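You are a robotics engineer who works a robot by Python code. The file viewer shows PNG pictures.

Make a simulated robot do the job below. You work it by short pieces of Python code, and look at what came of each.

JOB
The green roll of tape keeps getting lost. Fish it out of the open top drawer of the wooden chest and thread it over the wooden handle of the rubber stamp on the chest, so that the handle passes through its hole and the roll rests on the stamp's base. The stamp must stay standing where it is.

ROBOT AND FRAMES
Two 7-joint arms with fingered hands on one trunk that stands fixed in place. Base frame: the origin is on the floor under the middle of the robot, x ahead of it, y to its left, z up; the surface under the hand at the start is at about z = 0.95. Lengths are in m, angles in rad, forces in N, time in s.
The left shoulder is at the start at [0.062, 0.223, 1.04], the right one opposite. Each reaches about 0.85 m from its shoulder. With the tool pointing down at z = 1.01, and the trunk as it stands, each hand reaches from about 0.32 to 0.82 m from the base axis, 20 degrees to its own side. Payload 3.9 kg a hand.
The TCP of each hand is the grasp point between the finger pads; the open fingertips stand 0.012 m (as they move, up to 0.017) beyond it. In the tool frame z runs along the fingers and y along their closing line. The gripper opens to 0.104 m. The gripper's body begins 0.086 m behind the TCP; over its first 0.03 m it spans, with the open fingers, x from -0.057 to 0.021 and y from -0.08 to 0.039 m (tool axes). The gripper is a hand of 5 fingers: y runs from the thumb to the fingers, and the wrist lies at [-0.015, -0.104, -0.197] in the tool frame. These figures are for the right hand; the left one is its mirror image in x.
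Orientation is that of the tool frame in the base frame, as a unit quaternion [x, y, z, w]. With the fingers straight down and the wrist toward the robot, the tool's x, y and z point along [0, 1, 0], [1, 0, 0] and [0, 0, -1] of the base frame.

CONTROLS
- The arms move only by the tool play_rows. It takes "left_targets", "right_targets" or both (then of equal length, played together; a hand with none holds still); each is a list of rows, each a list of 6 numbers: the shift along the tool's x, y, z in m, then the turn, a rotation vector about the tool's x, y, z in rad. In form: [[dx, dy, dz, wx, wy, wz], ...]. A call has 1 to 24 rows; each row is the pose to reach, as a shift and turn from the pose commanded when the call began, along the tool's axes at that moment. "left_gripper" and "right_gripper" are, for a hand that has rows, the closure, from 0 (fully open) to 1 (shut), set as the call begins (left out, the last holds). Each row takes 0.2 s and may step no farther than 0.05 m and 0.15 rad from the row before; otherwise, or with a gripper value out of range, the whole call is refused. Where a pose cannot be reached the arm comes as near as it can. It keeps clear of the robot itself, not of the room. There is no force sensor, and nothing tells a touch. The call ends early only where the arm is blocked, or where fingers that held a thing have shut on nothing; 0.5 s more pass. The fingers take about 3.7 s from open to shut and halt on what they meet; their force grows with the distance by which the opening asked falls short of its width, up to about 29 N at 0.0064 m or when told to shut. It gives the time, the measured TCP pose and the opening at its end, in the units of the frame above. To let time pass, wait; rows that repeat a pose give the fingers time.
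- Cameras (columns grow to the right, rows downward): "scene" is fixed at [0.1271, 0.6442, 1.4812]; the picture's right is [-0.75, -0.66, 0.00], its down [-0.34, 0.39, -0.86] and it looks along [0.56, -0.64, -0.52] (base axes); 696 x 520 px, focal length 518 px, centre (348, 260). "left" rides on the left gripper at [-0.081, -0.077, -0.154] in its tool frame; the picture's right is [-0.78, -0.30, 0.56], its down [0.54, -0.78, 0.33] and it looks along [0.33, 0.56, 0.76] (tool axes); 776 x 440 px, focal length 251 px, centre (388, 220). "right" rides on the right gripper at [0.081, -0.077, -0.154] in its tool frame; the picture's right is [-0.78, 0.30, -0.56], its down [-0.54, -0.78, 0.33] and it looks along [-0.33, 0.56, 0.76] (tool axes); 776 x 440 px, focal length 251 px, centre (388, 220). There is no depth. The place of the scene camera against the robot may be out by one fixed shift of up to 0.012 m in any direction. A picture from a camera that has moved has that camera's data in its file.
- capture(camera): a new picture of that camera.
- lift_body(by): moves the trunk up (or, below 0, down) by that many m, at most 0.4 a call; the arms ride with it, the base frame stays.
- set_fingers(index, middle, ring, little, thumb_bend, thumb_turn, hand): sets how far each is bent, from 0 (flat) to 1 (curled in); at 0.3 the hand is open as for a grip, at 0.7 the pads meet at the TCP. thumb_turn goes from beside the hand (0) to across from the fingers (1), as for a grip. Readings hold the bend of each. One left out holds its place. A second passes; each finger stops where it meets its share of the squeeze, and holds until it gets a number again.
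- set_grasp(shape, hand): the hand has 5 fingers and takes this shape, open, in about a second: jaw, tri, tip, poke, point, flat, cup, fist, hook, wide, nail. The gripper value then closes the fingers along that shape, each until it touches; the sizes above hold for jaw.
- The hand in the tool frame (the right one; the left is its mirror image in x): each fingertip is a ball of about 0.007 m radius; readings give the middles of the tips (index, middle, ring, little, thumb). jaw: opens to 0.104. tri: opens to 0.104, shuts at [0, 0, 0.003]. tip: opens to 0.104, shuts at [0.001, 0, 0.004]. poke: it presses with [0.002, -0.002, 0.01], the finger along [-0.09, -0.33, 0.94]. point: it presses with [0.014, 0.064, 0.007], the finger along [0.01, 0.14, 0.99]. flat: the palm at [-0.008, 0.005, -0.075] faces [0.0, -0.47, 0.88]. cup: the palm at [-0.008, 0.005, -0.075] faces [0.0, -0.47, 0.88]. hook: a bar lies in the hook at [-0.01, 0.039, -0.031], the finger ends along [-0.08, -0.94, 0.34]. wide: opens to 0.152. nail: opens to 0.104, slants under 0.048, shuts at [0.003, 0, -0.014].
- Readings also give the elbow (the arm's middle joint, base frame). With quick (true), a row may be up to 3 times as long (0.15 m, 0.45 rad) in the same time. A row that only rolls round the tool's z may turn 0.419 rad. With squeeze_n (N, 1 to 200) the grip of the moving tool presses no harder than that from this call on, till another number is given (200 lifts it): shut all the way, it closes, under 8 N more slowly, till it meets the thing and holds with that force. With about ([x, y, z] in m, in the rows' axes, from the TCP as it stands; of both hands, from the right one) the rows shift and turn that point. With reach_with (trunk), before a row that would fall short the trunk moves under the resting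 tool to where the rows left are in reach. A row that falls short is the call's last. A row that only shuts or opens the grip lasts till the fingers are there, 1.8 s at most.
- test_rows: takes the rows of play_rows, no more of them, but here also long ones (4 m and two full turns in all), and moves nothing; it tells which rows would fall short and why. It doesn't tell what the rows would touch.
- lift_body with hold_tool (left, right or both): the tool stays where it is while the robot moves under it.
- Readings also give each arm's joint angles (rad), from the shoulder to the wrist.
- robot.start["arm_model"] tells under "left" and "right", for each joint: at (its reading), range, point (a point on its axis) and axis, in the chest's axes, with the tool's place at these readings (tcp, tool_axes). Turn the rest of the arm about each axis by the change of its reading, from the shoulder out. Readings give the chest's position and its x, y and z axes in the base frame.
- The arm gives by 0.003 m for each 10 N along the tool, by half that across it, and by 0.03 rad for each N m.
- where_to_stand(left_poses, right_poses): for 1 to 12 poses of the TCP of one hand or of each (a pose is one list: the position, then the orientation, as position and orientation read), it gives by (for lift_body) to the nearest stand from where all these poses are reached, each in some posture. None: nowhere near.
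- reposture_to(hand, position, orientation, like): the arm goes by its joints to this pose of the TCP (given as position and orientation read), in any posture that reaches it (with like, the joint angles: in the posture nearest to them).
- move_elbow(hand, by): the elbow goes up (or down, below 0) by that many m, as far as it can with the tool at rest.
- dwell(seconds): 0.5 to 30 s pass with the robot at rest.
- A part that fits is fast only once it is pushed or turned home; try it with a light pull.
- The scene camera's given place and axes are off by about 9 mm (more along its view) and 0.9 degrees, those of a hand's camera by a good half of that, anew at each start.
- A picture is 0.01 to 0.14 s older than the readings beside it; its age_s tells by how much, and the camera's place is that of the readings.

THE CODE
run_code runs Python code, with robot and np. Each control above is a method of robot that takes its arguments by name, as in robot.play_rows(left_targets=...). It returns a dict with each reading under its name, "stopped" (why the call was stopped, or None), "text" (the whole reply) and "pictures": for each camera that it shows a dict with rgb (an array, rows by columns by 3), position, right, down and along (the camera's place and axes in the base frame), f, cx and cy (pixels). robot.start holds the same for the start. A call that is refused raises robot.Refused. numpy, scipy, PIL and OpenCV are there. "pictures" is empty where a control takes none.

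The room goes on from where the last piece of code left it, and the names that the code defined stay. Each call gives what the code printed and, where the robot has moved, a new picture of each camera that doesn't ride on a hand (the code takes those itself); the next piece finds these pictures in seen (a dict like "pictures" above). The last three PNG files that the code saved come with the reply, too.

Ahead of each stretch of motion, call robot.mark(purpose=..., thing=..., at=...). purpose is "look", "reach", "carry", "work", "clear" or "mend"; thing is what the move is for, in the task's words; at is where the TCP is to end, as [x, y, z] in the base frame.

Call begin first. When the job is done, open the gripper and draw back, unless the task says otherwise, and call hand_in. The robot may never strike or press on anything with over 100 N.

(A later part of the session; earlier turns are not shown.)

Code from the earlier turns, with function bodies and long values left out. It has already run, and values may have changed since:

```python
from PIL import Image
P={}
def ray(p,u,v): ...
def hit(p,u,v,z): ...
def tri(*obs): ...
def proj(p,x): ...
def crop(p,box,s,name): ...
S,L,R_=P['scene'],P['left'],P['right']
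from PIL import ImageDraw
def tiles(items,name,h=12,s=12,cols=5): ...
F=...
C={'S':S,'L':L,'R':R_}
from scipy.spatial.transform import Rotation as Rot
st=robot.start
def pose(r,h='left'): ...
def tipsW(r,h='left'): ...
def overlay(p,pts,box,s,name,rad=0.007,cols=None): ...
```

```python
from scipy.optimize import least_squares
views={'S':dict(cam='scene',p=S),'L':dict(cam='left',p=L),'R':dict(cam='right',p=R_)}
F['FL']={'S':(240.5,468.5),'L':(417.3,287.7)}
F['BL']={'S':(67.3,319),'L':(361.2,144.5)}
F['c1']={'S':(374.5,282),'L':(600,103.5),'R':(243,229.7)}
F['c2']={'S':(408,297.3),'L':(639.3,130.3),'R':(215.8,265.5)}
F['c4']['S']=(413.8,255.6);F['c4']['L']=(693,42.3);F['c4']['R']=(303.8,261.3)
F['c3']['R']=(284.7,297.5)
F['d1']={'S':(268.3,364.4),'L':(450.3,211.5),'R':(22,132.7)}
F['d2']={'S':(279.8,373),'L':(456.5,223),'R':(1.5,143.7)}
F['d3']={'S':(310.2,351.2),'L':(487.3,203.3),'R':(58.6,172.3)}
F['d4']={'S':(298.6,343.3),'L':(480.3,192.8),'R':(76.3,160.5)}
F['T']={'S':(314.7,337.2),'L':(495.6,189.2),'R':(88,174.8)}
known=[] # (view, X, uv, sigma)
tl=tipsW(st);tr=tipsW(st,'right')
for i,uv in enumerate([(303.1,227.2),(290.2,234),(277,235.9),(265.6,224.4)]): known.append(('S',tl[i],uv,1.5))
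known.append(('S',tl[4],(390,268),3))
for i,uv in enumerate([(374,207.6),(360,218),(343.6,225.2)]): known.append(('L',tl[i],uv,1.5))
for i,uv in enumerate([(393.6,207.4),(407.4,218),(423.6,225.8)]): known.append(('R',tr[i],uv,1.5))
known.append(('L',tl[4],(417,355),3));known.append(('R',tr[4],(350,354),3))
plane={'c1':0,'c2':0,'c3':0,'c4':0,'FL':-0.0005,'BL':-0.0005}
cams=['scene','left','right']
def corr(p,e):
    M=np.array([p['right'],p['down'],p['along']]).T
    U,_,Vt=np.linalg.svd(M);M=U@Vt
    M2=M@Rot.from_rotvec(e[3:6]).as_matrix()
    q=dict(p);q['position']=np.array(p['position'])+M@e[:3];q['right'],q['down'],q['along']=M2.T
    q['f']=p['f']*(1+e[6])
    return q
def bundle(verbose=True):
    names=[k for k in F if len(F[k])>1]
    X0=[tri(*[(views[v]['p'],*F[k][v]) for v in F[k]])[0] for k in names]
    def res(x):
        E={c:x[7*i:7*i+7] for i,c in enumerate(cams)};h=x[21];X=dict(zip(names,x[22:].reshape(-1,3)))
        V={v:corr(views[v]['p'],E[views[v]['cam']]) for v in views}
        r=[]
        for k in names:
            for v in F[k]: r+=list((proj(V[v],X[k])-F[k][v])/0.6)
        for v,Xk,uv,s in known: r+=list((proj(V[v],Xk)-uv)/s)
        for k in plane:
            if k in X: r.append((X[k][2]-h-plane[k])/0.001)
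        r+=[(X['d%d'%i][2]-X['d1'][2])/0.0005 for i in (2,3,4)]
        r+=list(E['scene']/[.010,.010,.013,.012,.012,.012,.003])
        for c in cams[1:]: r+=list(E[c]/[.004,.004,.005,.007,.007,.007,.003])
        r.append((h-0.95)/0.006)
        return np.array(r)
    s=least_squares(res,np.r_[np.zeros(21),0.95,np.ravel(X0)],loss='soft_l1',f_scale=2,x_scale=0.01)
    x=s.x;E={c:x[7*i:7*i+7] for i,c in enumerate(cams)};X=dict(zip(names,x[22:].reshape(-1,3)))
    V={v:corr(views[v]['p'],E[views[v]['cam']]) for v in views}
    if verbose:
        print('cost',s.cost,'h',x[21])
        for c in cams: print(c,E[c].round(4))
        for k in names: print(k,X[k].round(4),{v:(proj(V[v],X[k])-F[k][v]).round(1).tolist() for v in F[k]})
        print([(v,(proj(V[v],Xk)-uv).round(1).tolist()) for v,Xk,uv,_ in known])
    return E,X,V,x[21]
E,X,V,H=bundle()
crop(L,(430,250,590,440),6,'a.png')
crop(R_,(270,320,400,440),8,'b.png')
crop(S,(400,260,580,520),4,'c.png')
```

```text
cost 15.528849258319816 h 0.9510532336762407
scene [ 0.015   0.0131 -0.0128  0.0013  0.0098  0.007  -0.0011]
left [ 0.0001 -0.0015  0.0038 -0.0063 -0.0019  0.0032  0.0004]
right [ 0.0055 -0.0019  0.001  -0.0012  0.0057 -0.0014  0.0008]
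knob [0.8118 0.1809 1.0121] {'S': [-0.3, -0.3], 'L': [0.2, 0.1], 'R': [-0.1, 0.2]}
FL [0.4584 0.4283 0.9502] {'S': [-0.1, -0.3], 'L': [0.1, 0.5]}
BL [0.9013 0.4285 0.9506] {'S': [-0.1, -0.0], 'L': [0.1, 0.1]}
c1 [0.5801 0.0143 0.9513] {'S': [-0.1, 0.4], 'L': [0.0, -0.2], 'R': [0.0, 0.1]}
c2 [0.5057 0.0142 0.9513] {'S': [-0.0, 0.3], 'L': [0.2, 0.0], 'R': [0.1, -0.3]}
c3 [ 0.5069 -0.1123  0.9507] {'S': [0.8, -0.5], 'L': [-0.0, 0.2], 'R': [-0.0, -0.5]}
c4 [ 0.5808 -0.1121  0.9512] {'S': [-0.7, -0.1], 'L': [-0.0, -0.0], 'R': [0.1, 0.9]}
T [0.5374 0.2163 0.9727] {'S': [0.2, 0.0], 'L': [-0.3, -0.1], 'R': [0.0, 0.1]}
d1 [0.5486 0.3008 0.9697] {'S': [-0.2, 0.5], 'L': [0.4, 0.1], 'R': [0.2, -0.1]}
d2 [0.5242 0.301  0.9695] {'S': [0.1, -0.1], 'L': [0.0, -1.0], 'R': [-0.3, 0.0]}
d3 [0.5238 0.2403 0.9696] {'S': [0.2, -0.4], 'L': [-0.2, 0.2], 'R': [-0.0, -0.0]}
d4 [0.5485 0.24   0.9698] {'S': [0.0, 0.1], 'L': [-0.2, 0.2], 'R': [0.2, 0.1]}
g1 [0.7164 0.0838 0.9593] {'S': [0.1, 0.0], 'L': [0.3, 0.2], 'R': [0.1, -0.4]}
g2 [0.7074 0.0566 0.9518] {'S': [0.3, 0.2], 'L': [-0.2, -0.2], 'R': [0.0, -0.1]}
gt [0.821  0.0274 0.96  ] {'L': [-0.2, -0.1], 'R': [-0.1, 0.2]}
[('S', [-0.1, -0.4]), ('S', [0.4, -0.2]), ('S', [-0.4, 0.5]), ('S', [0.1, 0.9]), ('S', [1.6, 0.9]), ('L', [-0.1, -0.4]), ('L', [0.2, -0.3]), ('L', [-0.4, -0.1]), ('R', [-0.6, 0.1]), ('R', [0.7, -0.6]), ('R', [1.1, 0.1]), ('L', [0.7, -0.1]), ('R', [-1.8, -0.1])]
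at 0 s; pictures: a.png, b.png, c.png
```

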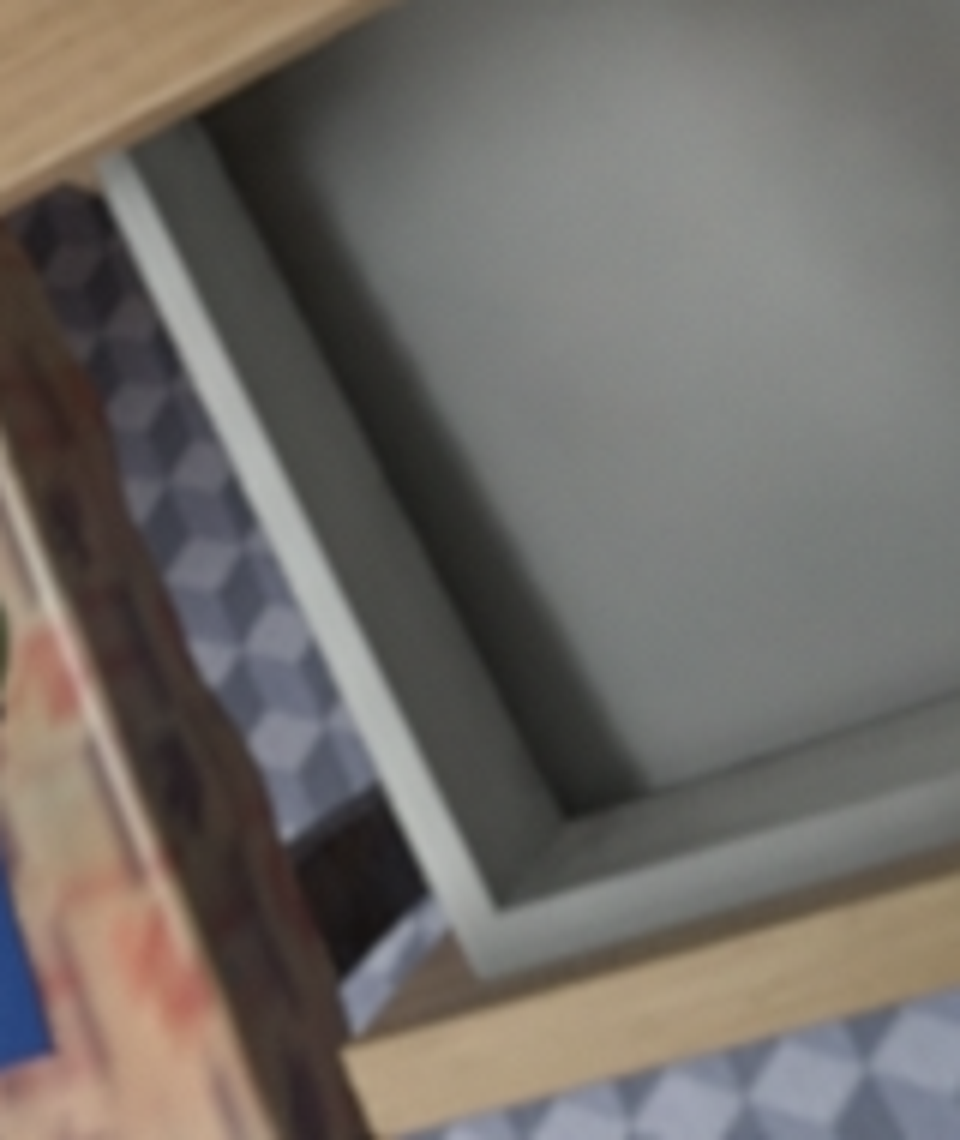

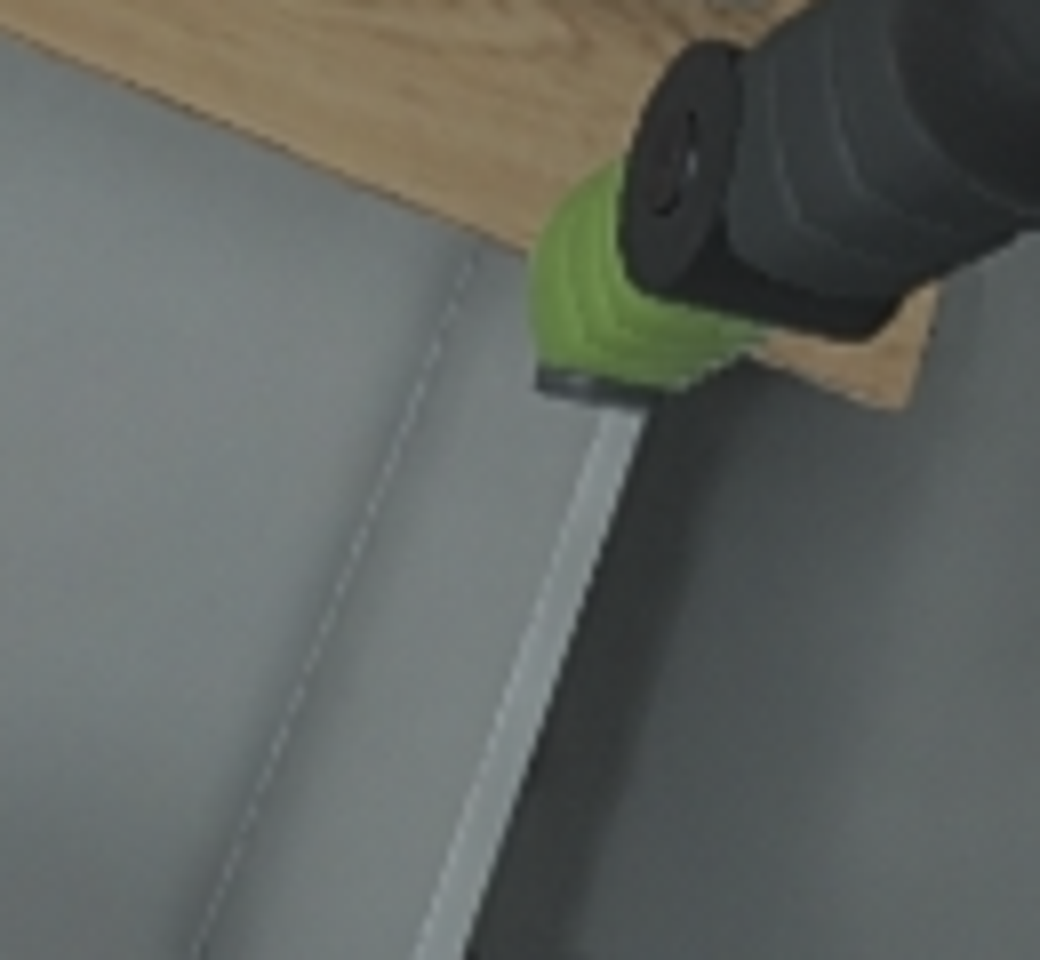

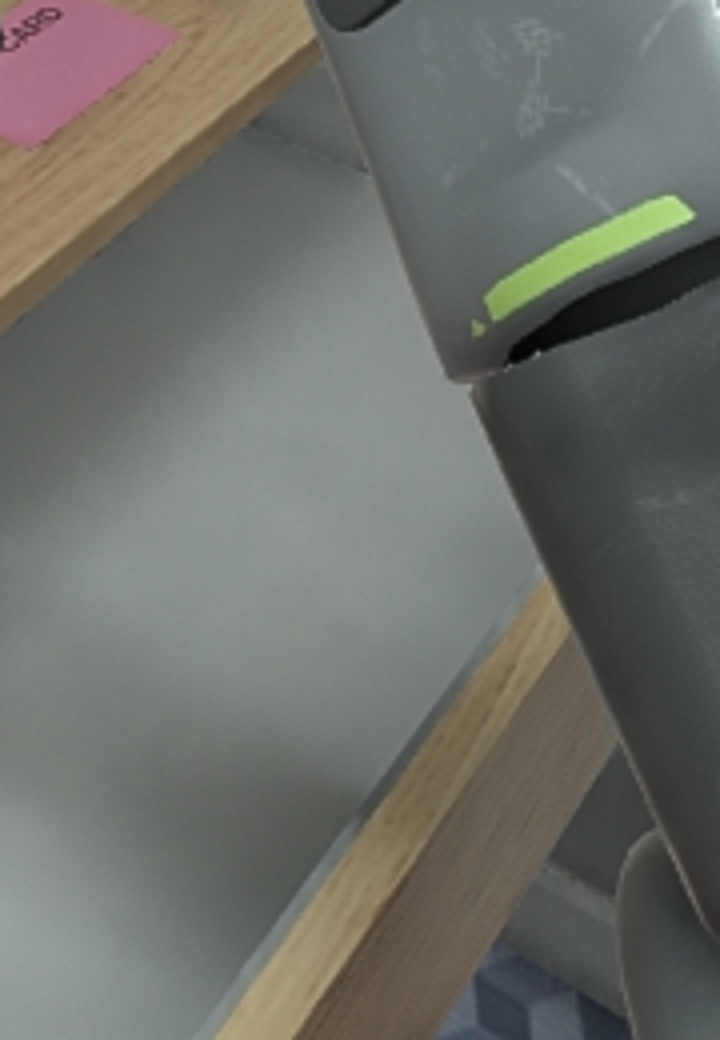

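```python
def line2(ax,*obs):
    # line along axis ax; solve the other two coords
    idx=[i for i in range(3) if i!=ax];A=[];b=[]
    for p,u,v in obs:
        o,d=ray(p,u,v);o=o[idx];d=d[idx];n=np.array([-d[1],d[0]]);n/=np.linalg.norm(n);A.append(n);b.append(n@o)
    x=np.linalg.lstsq(np.array(A),np.array(b),rcond=None)[0];return x.round(4),(np.array(A)@x-b).round(4)
def hitax(p,u,v,ax,val):
    o,d=ray(p,u,v);return (o+d*(val-o[ax])/d[ax]).round(4)
s,l,r=V['S'],V['L'],V['R']
print('right floor line',line2(0,(r,330,351.9),(r,294.75,439.4),(s,463.75,291.25),(s,491.25,303.75)))
w=line2(0,(s,266.5,458.5),(s,341.5,519.75),(l,430+128/6,250+152/6),(l,430+498/6,250+910/6));print('left wall inner top',w)
print('left floor',hitax(l,430+197/6,250+118/6,1,w[0][0]),hitax(l,430+565/6,250+820/6,1,w[0][0]))
print('inner top corner',hitax(l,430+498/6,250+910/6,1,w[0][0]))
fp=line2(1,(s,400+215/4,520),(s,400+548/4,260+578/4),(l,430+343/6,250+1047/6),(l,590,250+870/6));print('front panel inner top',fp)
print('front panel outer top',line2(1,(s,400+293/4,520),(s,400+572/4,260+628/4),(l,430+383/6,250+1138/6),(l,590,250+985/6)))
print('top underside edge',hitax(s,240+65/8,390+668/8,0,0.458),hitax(s,240+840/8,390,0,0.458))
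print('FR',hit(r,270+905/8,320+410/8,0.94))
for z in (0.80,0.81,0.82,0.83,0.84,0.85):
    c=hit(s,240+533/8,390+342/8,z);dep=(c-s['position'])@s['along'];print(z,c.round(4),'OD',(683-392)/8*dep/s['f'],'ID',(615-450)/8*dep/s['f'])
print('knob dia',(538-297)/14*((X['knob']-s['position'])@s['along'])/s['f'])
```

```text
right floor line (array([-0.3129,  0.7685]), array([ 0.0006, -0.0006,  0.0012, -0.0012]))
left wall inner top (array([0.3726, 0.8935]), array([ 0.0002, -0.0002, -0.0004,  0.0004]))
left floor [0.5036 0.3726 0.7733] [0.2519 0.3726 0.7685]
inner top corner [0.251  0.3726 0.8922]
front panel inner top (array([0.2389, 0.9242]), array([-0.0004,  0.0004,  0.0001, -0.0001]))
front panel outer top (array([0.222 , 0.9278]), array([ 0.0001, -0.0001,  0.0002, -0.0002]))
top underside edge [0.458  0.4192 0.9313] [0.458  0.2391 0.9323]
FR [ 0.45906433 -0.3730832   0.94      ]
0.8 [0.5296 0.2525 0.8   ] OD 0.059246154283531596 ID 0.03359318026385812
0.81 [0.5233 0.2583 0.81  ] OD 0.05837055158328623 ID 0.03309670450598704
0.82 [0.517  0.2641 0.82  ] OD 0.05749494888304089 ID 0.03260022874811597
0.83 [0.5108 0.27   0.83  ] OD 0.056619346182795516 ID 0.03210375299024488
0.84 [0.5045 0.2758 0.84  ] OD 0.05574374348255015 ID 0.0316072772323738
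0.85 [0.4982 0.2817 0.85  ] OD 0.05486814078230479 ID 0.03111080147450272
knob dia 0.03115296989261217
at 0 s; pictures: none, as the robot has not moved
```

```python
p0,R0=pose(st)
Wt=np.array([0.0147,-0.1045,-0.197]);at=np.array([0,0.602,0.799]);bt=np.array([0,0.799,-0.602]);xt=np.array([1.,0,0])
def drawpolys(p,polys,box,sc,name,gain=1):
    a=np.clip(255*(p['rgb']/255.)**(1/gain),0,255).astype(np.uint8)
    im=Image.fromarray(a).crop(box); im=im.resize((im.width*sc,im.height*sc),Image.BICUBIC); d=ImageDraw.Draw(im)
    for pts,col in polys:
        uv=(proj(p,np.array(pts))-box[:2])*sc
        d.line([tuple(x) for x in uv],fill=col)
    im.save(name)
th=np.linspace(0,2*np.pi,60)
def circ(c,u,v,r): return np.array(c)+r*(np.outer(np.cos(th),u)+np.outer(np.sin(th),v))
polys=[]
for s_,r_,col in [(0.03,0.036,'red'),(0.055,0.036,'yellow'),(0.07,0.036,'cyan'),(0.09,0.03,'magenta'),(0.12,0.025,'white')]:
    polys.append((p0+circ(Wt+s_*at,xt,bt,r_)@R0.T,col))
polys.append((p0+np.array([Wt,Wt+0.2*at])@R0.T,'lime'))
drawpolys(s,polys,(245,0,545,290),4,'a.png',1.5)
drawpolys(s,[],(280,395,340,465),14,'b.png',1.8)
```

```text
at 0 s; pictures: a.png, b.png
```

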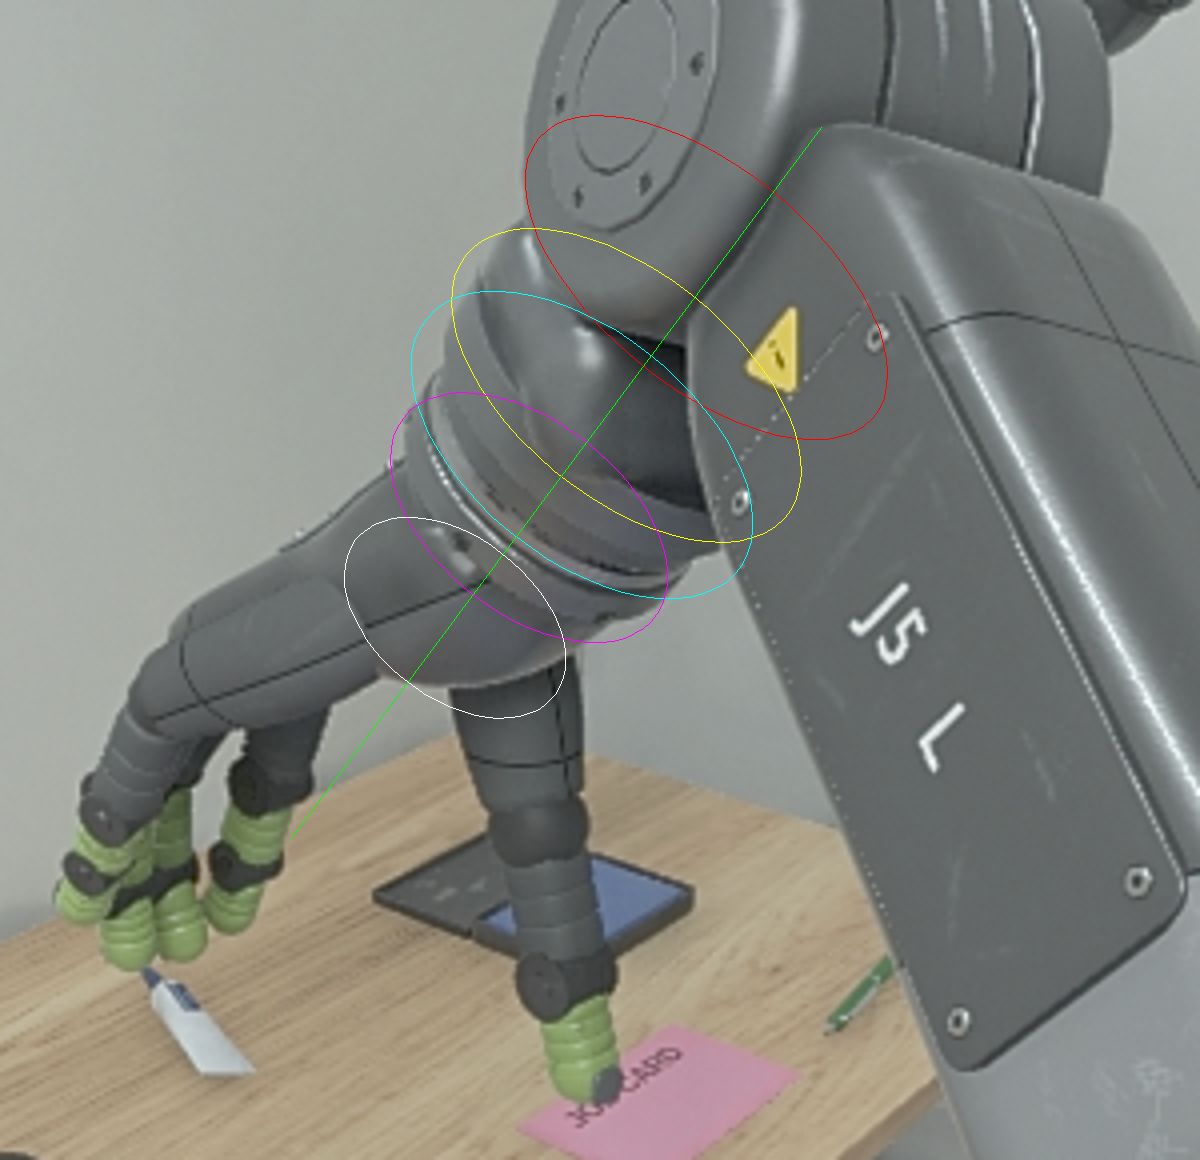

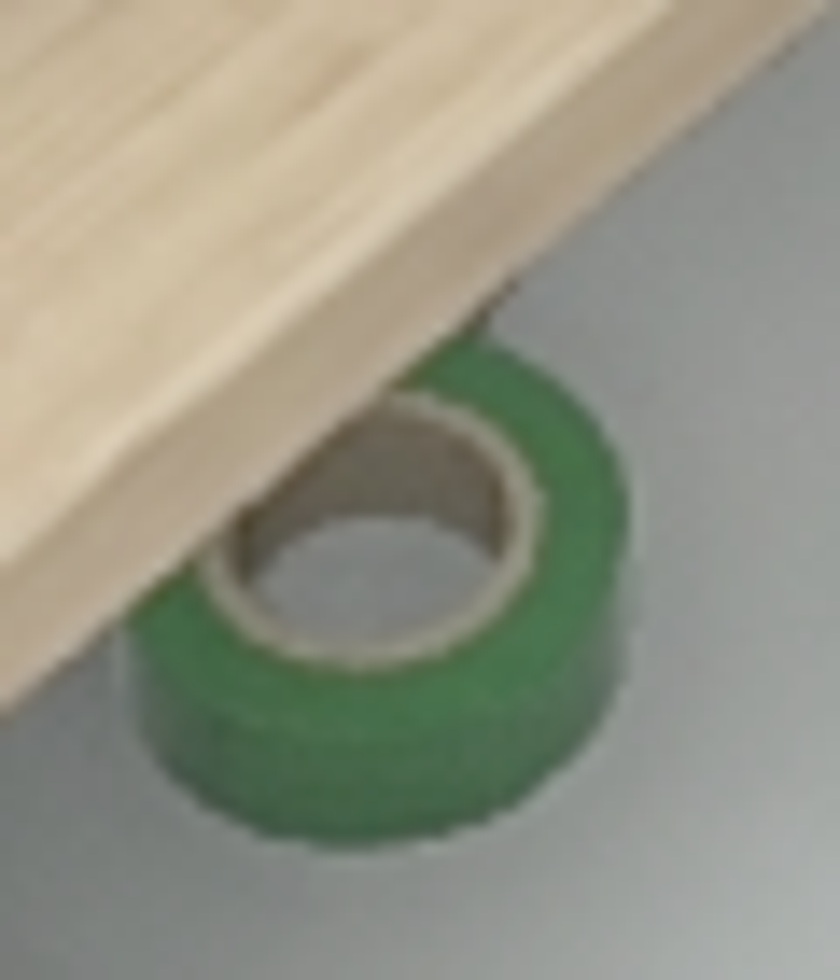

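```python
ex,ey,ez=np.eye(3)
def cv(pts,box,sc): return [(box[0]+a/sc,box[1]+b/sc) for a,b in pts]
bx=(280,395)
outer_top=cv([(490,345),(560,385),(610,445),(630,510),(128,612),(200,700),(350,738),(500,700)],bx,14)
outer_bot=cv([(160,770),(240,825),(355,848),(470,822),(570,755)],bx,14)
inner_top=cv([(420,408),(480,440),(512,505),(480,590),(400,638),(340,644),(270,620),(228,560)],bx,14)
inner_bot=cv([(270,565),(330,523),(390,515),(450,528),(490,555)],bx,14)
ZF=0.769
def rs(x):
    cx,cy,Ro,Ri,h=x;r=[]
    for pts,z,rr in((outer_top,ZF+h,Ro),(outer_bot,ZF,Ro),(inner_top,ZF+h,Ri),(inner_bot,ZF,Ri)):
        for u,v in pts: r.append(np.linalg.norm(hit(s,u,v,z)[:2]-[cx,cy])-rr)
    return np.array(r)*1000
o=least_squares(rs,[.536,.247,.03,.017,.02]);print(o.x.round(4),o.fun.round(1))
# hand model (left) as spheres
def hand_spheres():
    Sx=[(Wt,0.052,'wrist')]
    for s_ in (0.04,0.055,0.07,0.085): Sx.append((Wt+s_*at,0.034,'flange'))
    for x in (-0.006,0.018,0.042):
        for y,z in((-0.025,-0.11),(0,-0.095),(0.025,-0.08),(0.05,-0.05)): Sx.append((np.array([x,y,z]),0.018,'back'))
    Sx.append((np.array([-0.081,-0.077,-0.154]),0.028,'cam'))
    return Sx
boxes={'top':([0.458,-0.373,0.931],[0.902,0.429,0.951]),'front':([0.221,-0.36,0.74],[0.239,0.42,0.928]),'frontin':([0.239,-0.32,0.74],[0.251,0.385,0.893]),
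'lwall':([0.239,0.3726,0.76],[0.66,0.385,0.893]),'side':([0.47,0.40,0.1],[0.9,0.42,0.931]),'wall':([0.91,-1,0],[1.2,2,2]),'scale':([0.51,0.185,0.95],[0.735,0.36,0.973])}
def dbox(x,b): return np.linalg.norm(np.maximum(0,np.maximum(np.array(b[0])-x,x-np.array(b[1]))))
def clear(p,R):
    return min((round(dbox(p+R@c,b)-r,4),n,k) for c,r,n in hand_spheres() for k,b in boxes.items())
Rd=np.array([[0,1,0],[1,0,0],[0,0,-1.]]).T
def ori(yaw,pitch,roll):
    # yaw about base z; pitch: fingers side higher than thumb; roll about closing line: wrist toward tool -x
    return Rot.from_euler('z',yaw,degrees=True).as_matrix()@Rd@Rot.from_euler('x',-pitch,degrees=True).as_matrix()@Rot.from_euler('y',roll,degrees=True).as_matrix()
Tc=np.array([o.x[0],o.x[1],ZF+0.013])
for pitch in (0,5,8):
  for roll in (0,20,30,40):
    best=max((clear(Tc-ori(yaw,pitch,roll)@[0.002,0,0.005],ori(yaw,pitch,roll)),yaw) for yaw in range(-80,11,5))
    print(pitch,roll,best)
```

```text
[0.5381 0.2453 0.0305 0.0174 0.019 ] [-0.5 -0.3  0.   0.5 -0.5  0.4  0.2  0.1  0.5  0.3  0.2 -0.4 -0.5  0.7
  0.3 -0.2 -0.5 -0.1  0.2  0.1 -0.4 -0.7  0.2  0.2  0.2  0.1]
0 0 ((np.float64(-0.034), 'flange', 'top'), 10)
0 20 ((np.float64(-0.0312), 'flange', 'top'), -30)
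0 30 ((np.float64(-0.016), 'flange', 'top'), -45)
0 40 ((np.float64(0.004), 'flange', 'top'), -55)
5 0 ((np.float64(-0.0283), 'flange', 'top'), 10)
5 20 ((np.float64(-0.0202), 'flange', 'top'), -25)
5 30 ((np.float64(-0.0066), 'flange', 'top'), -40)
5 40 ((np.float64(0.0127), 'flange', 'top'), -50)
8 0 ((np.float64(-0.0207), 'flange', 'top'), 5)
8 20 ((np.float64(-0.014), 'flange', 'top'), -25)
8 30 ((np.float64(-0.0003), 'flange', 'top'), -35)
8 40 ((np.float64(0.0177), 'flange', 'top'), -50)
at 0 s; pictures: none, as the robot has not moved
```

```python
AM=st['arm_model']['left']
def fk(q,rd):
    Cp=np.array(rd['chest position']);CR=np.array(rd['chest axes']).T
    Rm=np.eye(3);t=np.zeros(3);pts=[];axs=[]
    for i in range(7):
        a=np.array(AM['axis'][i]);a/=np.linalg.norm(a);c=np.array(AM['point'][i])
        pts.append(Cp+CR@(Rm@c+t));axs.append(CR@Rm@a)
        Ri=Rot.from_rotvec(a*(q[i]-AM['at'][i])).as_matrix()
        t=t+Rm@(c-Ri@c);Rm=Rm@Ri
    return Cp+CR@(Rm@AM['tcp']+t),CR@Rm@np.array(AM['tool_axes']).T,np.array(pts),np.array(axs)
q0=np.array(st['left_joint angles'])
p_,R__,pts,axs=fk(q0,st);print(p_,pts.round(3))
for q4 in (0.04,0.3,0.5,0.7,0.9):
    q=q0.copy();q[3]=q4;pp=fk(q,st)[2];print(q4,np.linalg.norm(pp[5]-pp[1]))
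def PQ(p,R): return [float(x) for x in np.r_[p,Rot.from_matrix(R).as_quat()]]
Rg=ori(-52,2,41);off=np.array([0.001,0.005,0.005]);pg=Tc-Rg@off
print(pg,clear(pg,Rg))
K=X['knob']
ps=[PQ(pg,Rg)]+[PQ(np.r_[K[:2],z]-Rg@off,Rg) for z in (1.06,0.98)]
for a in (ps[:1],ps[1:2],ps[2:],ps): print(robot.where_to_stand(left_poses=a)['text'])
for a in ps: print(np.linalg.norm(np.array(a[:3])+Rg@Wt-pts[1]))
W0=p0+R0@Wt;a6=axs[5];u=np.cross(a6,ez);u/=np.linalg.norm(u);v=np.cross(a6,u)
drawpolys(s,[(circ(W0-a6*d,u,v,rr),c) for d,rr,c in((0.04,0.02,'red'),(0.05,0.02,'yellow'),(0.06,0.02,'cyan'),(0.04,0.035,'white'),(0,0.035,'lime'))],(340,0,580,160),5,'a.png',1.5)
```

```text
[0.38597812 0.32134143 1.23637607] [[0.062 0.152 1.04 ]
 [0.062 0.222 1.04 ]
 [0.058 0.296 1.104]
 [0.064 0.462 1.264]
 [0.133 0.432 1.327]
 [0.281 0.336 1.433]
 [0.314 0.336 1.39 ]]
0.04 0.6307802912926356
0.3 0.6290055943415861
0.5 0.6204204399249592
0.7 0.6056466454943332
0.9 0.584832628360189
[0.53177274 0.24686513 0.78494109] (np.float64(0.0109), 'flange', 'top')
by: 0.0
by: None
by: -0.1
by: None
0.32740952444183336
0.6097243546321962
0.5914305542397466
at 0 s; pictures: scene, a.png
```

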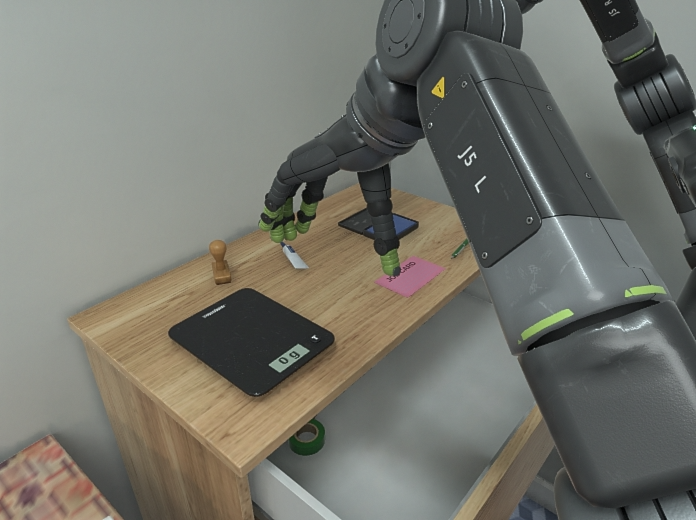

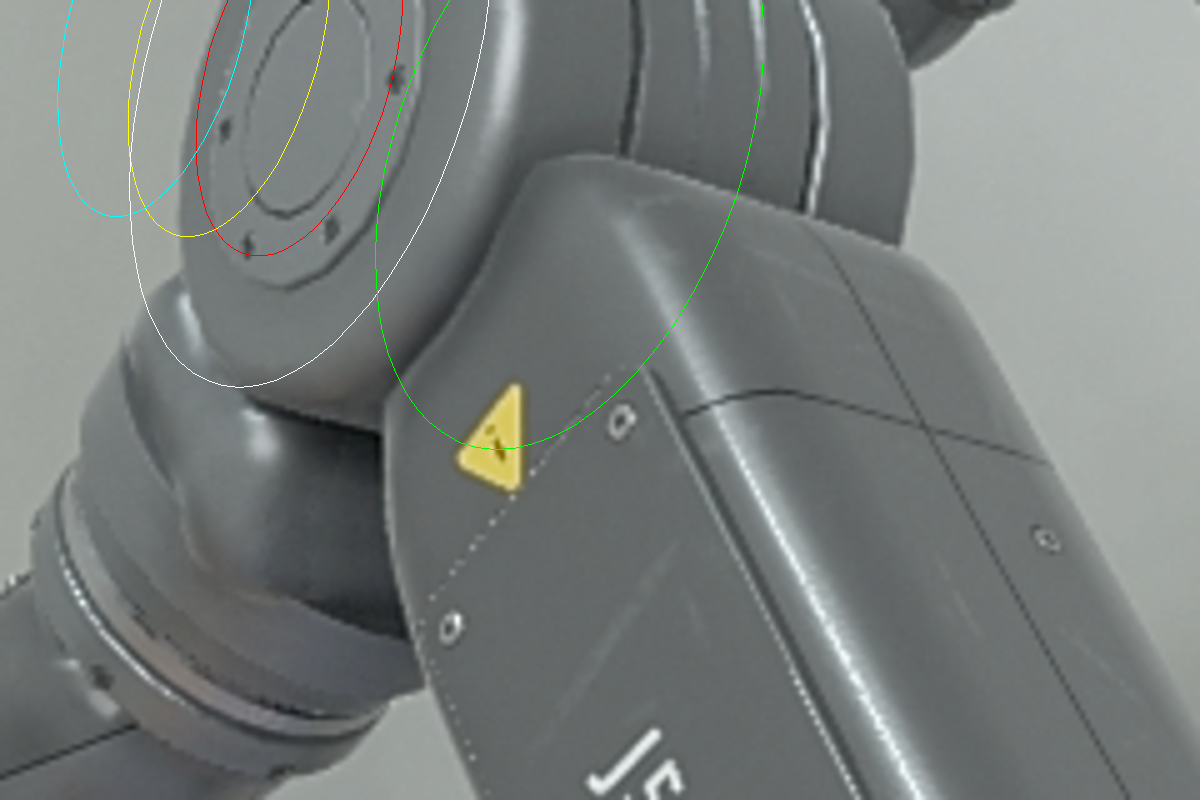

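```python
def rows_from(pc,Rc,poses):
    return [[float(x) for x in np.r_[Rc.T@(p-pc),Rot.from_matrix(Rc.T@R).as_rotvec()]] for p,R in poses]
for roll,pitch in((41,2),(30,4),(0,0)):
  for yaw in (0,-20,-35,-45,-55,-70):
    Rr=ori(yaw,pitch,roll);pp=[(np.r_[K[:2],z]-Rr@off,Rr) for z in (1.045,0.98)]
    print(roll,yaw,[round(np.linalg.norm(a+Rr@Wt-pts[1]),3) for a,_ in pp],robot.where_to_stand(left_poses=[PQ(*a) for a in pp])['text'])
Rr=ori(-52,2,41)
t=robot.test_rows(left_targets=rows_from(p0,R0,[(np.r_[x,K[1],z]-Rr@off,Rr) for x,z in ((0.6,1.06),(0.76,1.05),(0.79,1.05),(0.812,1.045),(0.812,0.98))]));print(t['text'])
```

```text
41 0 [np.float64(0.675), np.float64(0.663)] by: None
41 -20 [np.float64(0.632), np.float64(0.619)] by: None
41 -35 [np.float64(0.612), np.float64(0.598)] by: None
41 -45 [np.float64(0.606), np.float64(0.592)] by: None
41 -55 [np.float64(0.606), np.float64(0.592)] by: None
41 -70 [np.float64(0.618), np.float64(0.604)] by: None
30 0 [np.float64(0.666), np.float64(0.651)] by: None
30 -20 [np.float64(0.636), np.float64(0.621)] by: None
30 -35 [np.float64(0.627), np.float64(0.611)] by: None
30 -45 [np.float64(0.627), np.float64(0.612)] by: None
30 -55 [np.float64(0.633), np.float64(0.618)] by: None
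30 -70 [np.float64(0.651), np.float64(0.636)] by: None
0 0 [np.float64(0.674), np.float64(0.657)] by: None
0 -20 [np.float64(0.684), np.float64(0.667)] by: None
0 -35 [np.float64(0.7), np.float64(0.684)] by: None
0 -45 [np.float64(0.714), np.float64(0.698)] by: None
0 -55 [np.float64(0.731), np.float64(0.715)] by: None
0 -70 [np.float64(0.757), np.float64(0.742)] by: None
left hand would fall short: row 2, 3, 4, 5 (row 2: joint 2 at its end (1 is at the shoulder); short by 0.039 m and 0.0 rad; another posture of the arm reaches the last pose; with reach_with the robot looks for a place from which the rows are in reach)
left fingertips at the last pose, as now bent (base frame): [[0.839, 0.135, 0.98], [0.85, 0.142, 0.99], [0.858, 0.148, 1.005], [0.855, 0.151, 1.029], [0.77, 0.229, 0.981]]
at 0 s; pictures: scene
```

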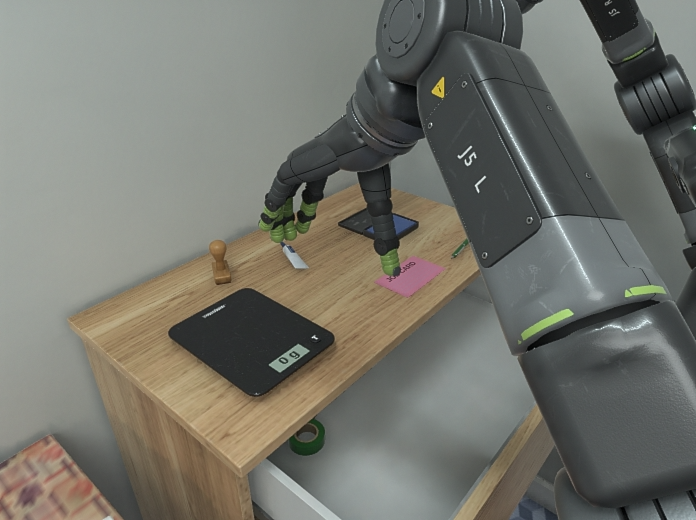

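```python
for roll in (38,41,45):
  Rr=ori(-52,2,roll)
  for z in (1.045,1.07):
    t=robot.test_rows(left_targets=rows_from(p0,R0,[(np.r_[K[:2],z]-Rr@off,Rr)]));print(roll,z,t['text'].split('\n')[0])
rng=np.array(AM['range'])
def ik(p,R,qi,rd=st,elb=None,w=0.02):
    def f(q):
        a,B,pp,_=fk(q,rd)
        r=[(a-p)*100,Rot.from_matrix(R.T@B).as_rotvec()*20,(q-qi)*w]
        if elb is not None: r.append([(pp[3][2]-elb)*10])
        return np.concatenate(r)
    o=least_squares(f,np.clip(qi,rng[:,0]+.031,rng[:,1]-.031),bounds=(rng[:,0]+.03,rng[:,1]-.03));return o.x,np.linalg.norm(o.fun[:6])
rs_=np.random.default_rng(0)
for nm,(p,R),elb in (('pre',(np.array([0.38,0.27,1.06]),ori(-52,2,22)),1.16),('grasp',(pg,Rg),1.10),('hover',(np.r_[K[:2],1.045]-Rg@off,Rg),1.15)):
    sol=[]
    for i in range(25):
        q,e=ik(p,R,rs_.uniform(rng[:,0],rng[:,1]),elb=elb,w=0.001)
        if e<0.05 and not any(np.abs(q-x).max()<0.2 for x in sol): sol.append(q)
    print(nm)
    for q in sol: print('  ',q.round(2),fk(q,st)[2][3].round(3))
```

```text
38 1.045 left hand would fall short: row 1 (row 1: joint 2 at its end (1 is at the shoulder); short by 0.12 m and 0.279 rad; another posture of the arm reaches the last pose; with reach_with the robot looks for a place from which the rows are in reach)
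38 1.07 left hand would fall short: row 1 (row 1: joint 2 at its end (1 is at the shoulder); short by 0.13 m and 0.314 rad; another posture of the arm reaches the last pose; with reach_with the robot looks for a place from which the rows are in reach)
41 1.045 left hand would fall short: row 1 (row 1: joint 2 at its end (1 is at the shoulder); short by 0.116 m and 0.279 rad; another posture of the arm reaches the last pose; with reach_with the robot looks for a place from which the rows are in reach)
41 1.07 left hand would fall short: row 1 (row 1: joint 2 at its end (1 is at the shoulder); short by 0.125 m and 0.297 rad; another posture of the arm reaches the last pose; with reach_with the robot looks for a place from which the rows are in reach)
45 1.045 left hand would fall short: row 1 (row 1: joint 2 at its end (1 is at the shoulder); short by 0.11 m and 0.262 rad; another posture of the arm reaches the last pose; with reach_with the robot looks for a place from which the rows are in reach)
45 1.07 left hand would fall short: row 1 (row 1: joint 2 at its end (1 is at the shoulder); short by 0.119 m and 0.297 rad; another posture of the arm reaches the last pose; with reach_with the robot looks for a place from which the rows are in reach)
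pre
   [ 0.39  1.94  0.44  2.26 -1.14  1.07  2.97] [0.054 0.524 1.167]
   [ 0.35  1.91  0.49  2.27  1.98 -1.1  -0.15] [0.06  0.527 1.16 ]
grasp
   [-1.    2.16  0.72  2.18  0.23 -0.77  0.82] [0.247 0.486 1.1  ]
   [ 2.14  0.98 -2.42  2.18  0.23 -0.77  0.82] [0.247 0.486 1.1  ]
hover
   [ 2.13 -0.36  1.9   0.7   1.73  0.91  1.54] [0.355 0.124 1.15 ]
   [ 2.12  0.28 -1.87  0.7   1.73 -0.79 -0.68] [0.363 0.294 1.15 ]
   [ 2.12  0.28 -1.87  0.7  -1.41  0.79  2.47] [0.363 0.294 1.15 ]
at 0 s; pictures: scene
```

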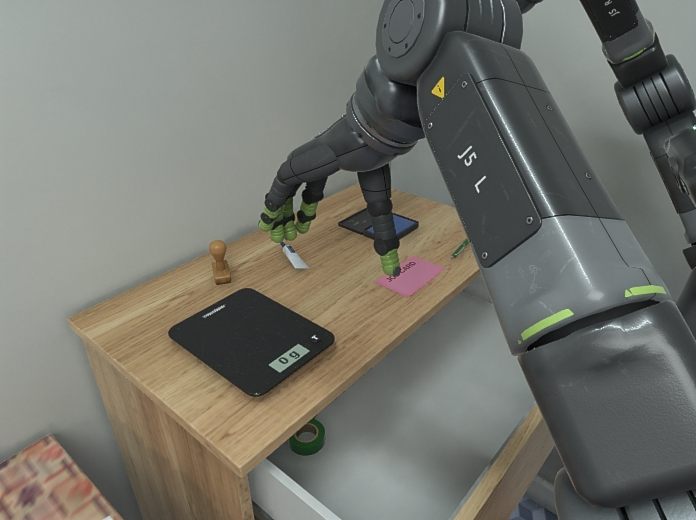

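```python
def hand_spheres(yf=0.059,yt=-0.06):
    Sx=[(Wt,0.05,'wrist')]
    for s_ in (0.04,0.055,0.07): Sx.append((Wt+s_*at,0.034,'flange'))
    Sx.append((Wt+0.085*at,0.032,'flange'))
    for x in (-0.006,0.018,0.042):
        for y,z in((-0.025,-0.11),(0,-0.095),(0.025,-0.08),(0.05,-0.05)): Sx.append((np.array([x,y,z]),0.018,'back'))
        Sx.append((np.array([x,0.062,-0.025]),0.012,'pip'))
    for c in ([-0.006,yf,0.003],[0.011,yf,0.004],[0.028,0.06,0],[0,yt,0.003]): Sx.append((np.array(c),0.008,'tip'))
    Sx.append((np.array([-0.081,-0.077,-0.154]),0.028,'cam'))
    return Sx
def armclear(q,rd=st):
    pp=fk(q,rd)[2];out=[]
    for t_ in np.linspace(0,1,8):
        c=pp[3]+(pp[5]-pp[3])*t_;rr=0.06-0.015*t_
        out+= [(round(dbox(c,b)-rr,3),round(t_,2),k) for k,b in boxes.items()]
    return min(out)
camT=R0.T@(l['position']-p0);camR=R0.T@np.array([l['right'],l['down'],l['along']]).T
def camat(p,R):
    q=dict(l);q['position']=p+R@camT;q['right'],q['down'],q['along']=(R@camR).T;return q
print('dark',hit(s,316,416,0.769),hit(s,316,416,0.79))
WP=[([0.36,0.25,1.03],(-62,0,10)),([0.36,0.25,0.95],(-62,0,10)),([0.375,0.25,0.88],(-62,0,12)),([0.42,0.25,0.84],(-60,0,20)),([0.48,0.248,0.815],(-56,2,36)),([0.52,0.247,0.805],(-52,2,44)),(pg,(-52,2,41))]
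q=np.array([1.6,1.3,-0.9,2.2,1.7,-1.3,0])
for i,(p,a) in enumerate(WP):
    p=np.array(p);Rr=ori(*a);q,e=ik(p,Rr,q,elb=1.05 if i==0 else 1.08)
    if i==0:qpre=q.copy()
    c=camat(p,Rr)
    print(p,clear(p,Rr),q.round(2),round(e,2),armclear(q),proj(c,Tc).round(),proj(c,[0.59,0.19,0.77]).round(),c['position'].round(3))
for t_ in np.linspace(0,1,9):
    a,B,pp,_=fk(q0+(qpre-q0)*t_,st);print(a.round(3),B[:,2].round(2),pp[3].round(2),clear(a,B))
```

```text
dark [0.56228626 0.19721183 0.769     ] [0.54869004 0.21058147 0.79      ]
[0.36 0.25 1.03] (np.float64(0.0874), 'tip', 'top') [ 1.7   1.33 -0.76  2.22  1.97 -1.51 -0.13] 0.0 (np.float64(0.119), np.float64(0.14), 'front') [409. 281.] [394. 254.] [0.23  0.264 1.165]
[0.36 0.25 0.95] (np.float64(0.0356), 'pip', 'top') [ 2.94  1.48 -2.35  2.36  1.91 -1.12 -0.26] 0.01 (np.float64(0.133), np.float64(0.43), 'front') [379. 278.] [366. 248.] [0.23  0.264 1.085]
[0.375 0.25  0.88 ] (np.float64(0.0144), 'back', 'top') [ 2.84  1.5  -2.54  2.4   1.66 -0.93 -0.27] 0.04 (np.float64(0.092), np.float64(0.57), 'front') [356. 273.] [345. 241.] [0.241 0.262 1.011]
[0.42 0.25 0.84] (np.float64(-0.0029), 'back', 'top') [ 2.5   1.38 -2.41  2.37  1.28 -0.73 -0.08] 0.0 (np.float64(0.07), np.float64(0.71), 'front') [366. 265.] [355. 227.] [0.271 0.249 0.955]
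[0.48  0.248 0.815] (np.float64(-0.0035), 'back', 'top') [ 2.18  1.22 -2.3   2.34  0.53 -0.74  0.45] 0.0 (np.float64(0.045), np.float64(0.71), 'front') [394. 258.] [383. 209.] [0.308 0.224 0.887]
[0.52  0.247 0.805] (np.float64(0.0006), 'back', 'top') [ 2.06  1.07 -2.27  2.26  0.27 -0.88  0.67] 0.0 (np.float64(0.049), np.float64(0.57), 'front') [406. 259.] [393. 197.] [0.343 0.205 0.854]
[0.53177274 0.24686513 0.78494109] (np.float64(0.0109), 'flange', 'top') [ 2.05  1.03 -2.3   2.18  0.27 -0.79  0.71] 0.0 (np.float64(0.042), np.float64(1.0), 'top') [387. 265.] [377. 198.] [0.357 0.207 0.843]
[0.386 0.321 1.236] [ 0.  0. -1.] [0.06 0.46 1.26] (np.float64(0.2595), 'tip', 'scale')
[0.364 0.37  1.213] [ 0.01 -0.02 -1.  ] [0.03 0.49 1.23] (np.float64(0.2445), 'tip', 'scale')
[0.349 0.399 1.179] [ 0.02 -0.05 -1.  ] [0.02 0.51 1.19] (np.float64(0.222), 'tip', 'top')
[0.342 0.409 1.141] [ 0.01 -0.08 -1.  ] [0.01 0.53 1.15] (np.float64(0.1872), 'tip', 'top')
[0.344 0.4   1.106] [ 0.01 -0.1  -1.  ] [0.02 0.54 1.11] (np.float64(0.1533), 'tip', 'top')
[0.351 0.374 1.076] [ 0.02 -0.09 -1.  ] [0.05 0.55 1.07] (np.float64(0.1248), 'tip', 'top')
[0.358 0.337 1.055] [ 0.04 -0.06 -1.  ] [0.08 0.55 1.05] (np.float64(0.1045), 'tip', 'top')
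[0.362 0.294 1.04 ] [ 0.08  0.   -1.  ] [0.12 0.55 1.04] (np.float64(0.0926), 'tip', 'top')
[0.36 0.25 1.03] [ 0.15  0.08 -0.98] [0.15 0.54 1.05] (np.float64(0.0874), 'tip', 'top')
at 0 s; pictures: none, as the robot has not moved
```

```python
pc=np.array([0.36,0.25,1.02]);Rc=ori(-60,0,10)
qpre,e=ik(pc,Rc,qpre,elb=1.05);print(qpre,e)
robot.mark(purpose='reach',thing='green roll of tape',at=[float(x) for x in pc])
rd=robot.reposture_to(hand='left',position=PQ(pc,Rc)[:3],orientation=PQ(pc,Rc)[3:],like=[float(x) for x in qpre])
print(rd['text'])
def snap(name,cam):
    r=robot.capture(camera=cam);views[name]=dict(cam=cam,p=r['pictures'][cam]);V[name]=corr(views[name]['p'],E[cam]);return V[name]
l1=snap('L1','left');s1=snap('S1','scene');r1=snap('R1','right');rd1=rd
drawpolys(l1,[],(0,0,776,440),2,'a.png',1.3)
def tape_polys(c,R=np.eye(3),Ro=0.0305,Ri=0.0174,h=0.019):
    c=np.array(c);u,v,w=R.T
    return [(circ(c+w*h/2,u,v,Ro),'red'),(circ(c+w*h/2,u,v,Ri),'yellow'),(circ(c-w*h/2,u,v,Ro),'cyan'),(circ(c-w*h/2,u,v,Ri),'magenta')]
drawpolys(l1,tape_polys([0.5381,0.2453,0.7785]),(350,220,470,320),10,'b.png',1.6)
```

```text
[ 1.70407723  1.35451425 -0.79640878  2.24781631  1.93941116 -1.46934299
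 -0.10309562] 2.490220245351719e-06
clock: 4.0
left_position: [0.3605, 0.2485, 1.0196]
left_orientation: [0.962, 0.26, 0.083, -0.02]
left_opening: 0.1039
left_shape: jaw
left_bend: [0.3, 0.3, 0.3, 0.3, 0.3, 0.97]
left_fingertips: [[-0.0058, 0.058, 0.0028], [0.0112, 0.0587, 0.0041], [0.0284, 0.0604, 0.0005], [0.0431, 0.0574, -0.0185], [0.0001, -0.0586, 0.0035]]
left_joint angles: [1.653, 1.337, -0.735, 2.251, 1.93, -1.484, -0.084]
left_elbow: [0.153, 0.5395, 1.045]
right_position: [0.4895, -0.1042, 1.303]
right_orientation: [0.707, 0.707, 0.0, 0.0]
right_opening: 0.1037
right_shape: jaw
right_bend: [0.3, 0.3, 0.3, 0.3, 0.3, 0.97]
right_fingertips: [[0.0063, 0.0581, 0.0033], [-0.0113, 0.0593, 0.0036], [-0.0282, 0.0592, -0.0005], [-0.0425, 0.0578, -0.0188], [0.0001, -0.059, 0.002]]
right_joint angles: [2.587, 0.29, -1.307, 1.011, -1.581, 1.937, -2.4]
right_elbow: [0.2716, -0.2972, 1.2852]
trunk travel left (down, up): [-0.166, 0.226]
chest position: [0.0239, 0.0017, 1.0475]
chest axes: [[0.9835, -0.0002, -0.1806], [0.0, 1.0, -0.0012], [0.1806, 0.0012, 0.9835]]
at 4 s; pictures: scene, a.png, b.png
```

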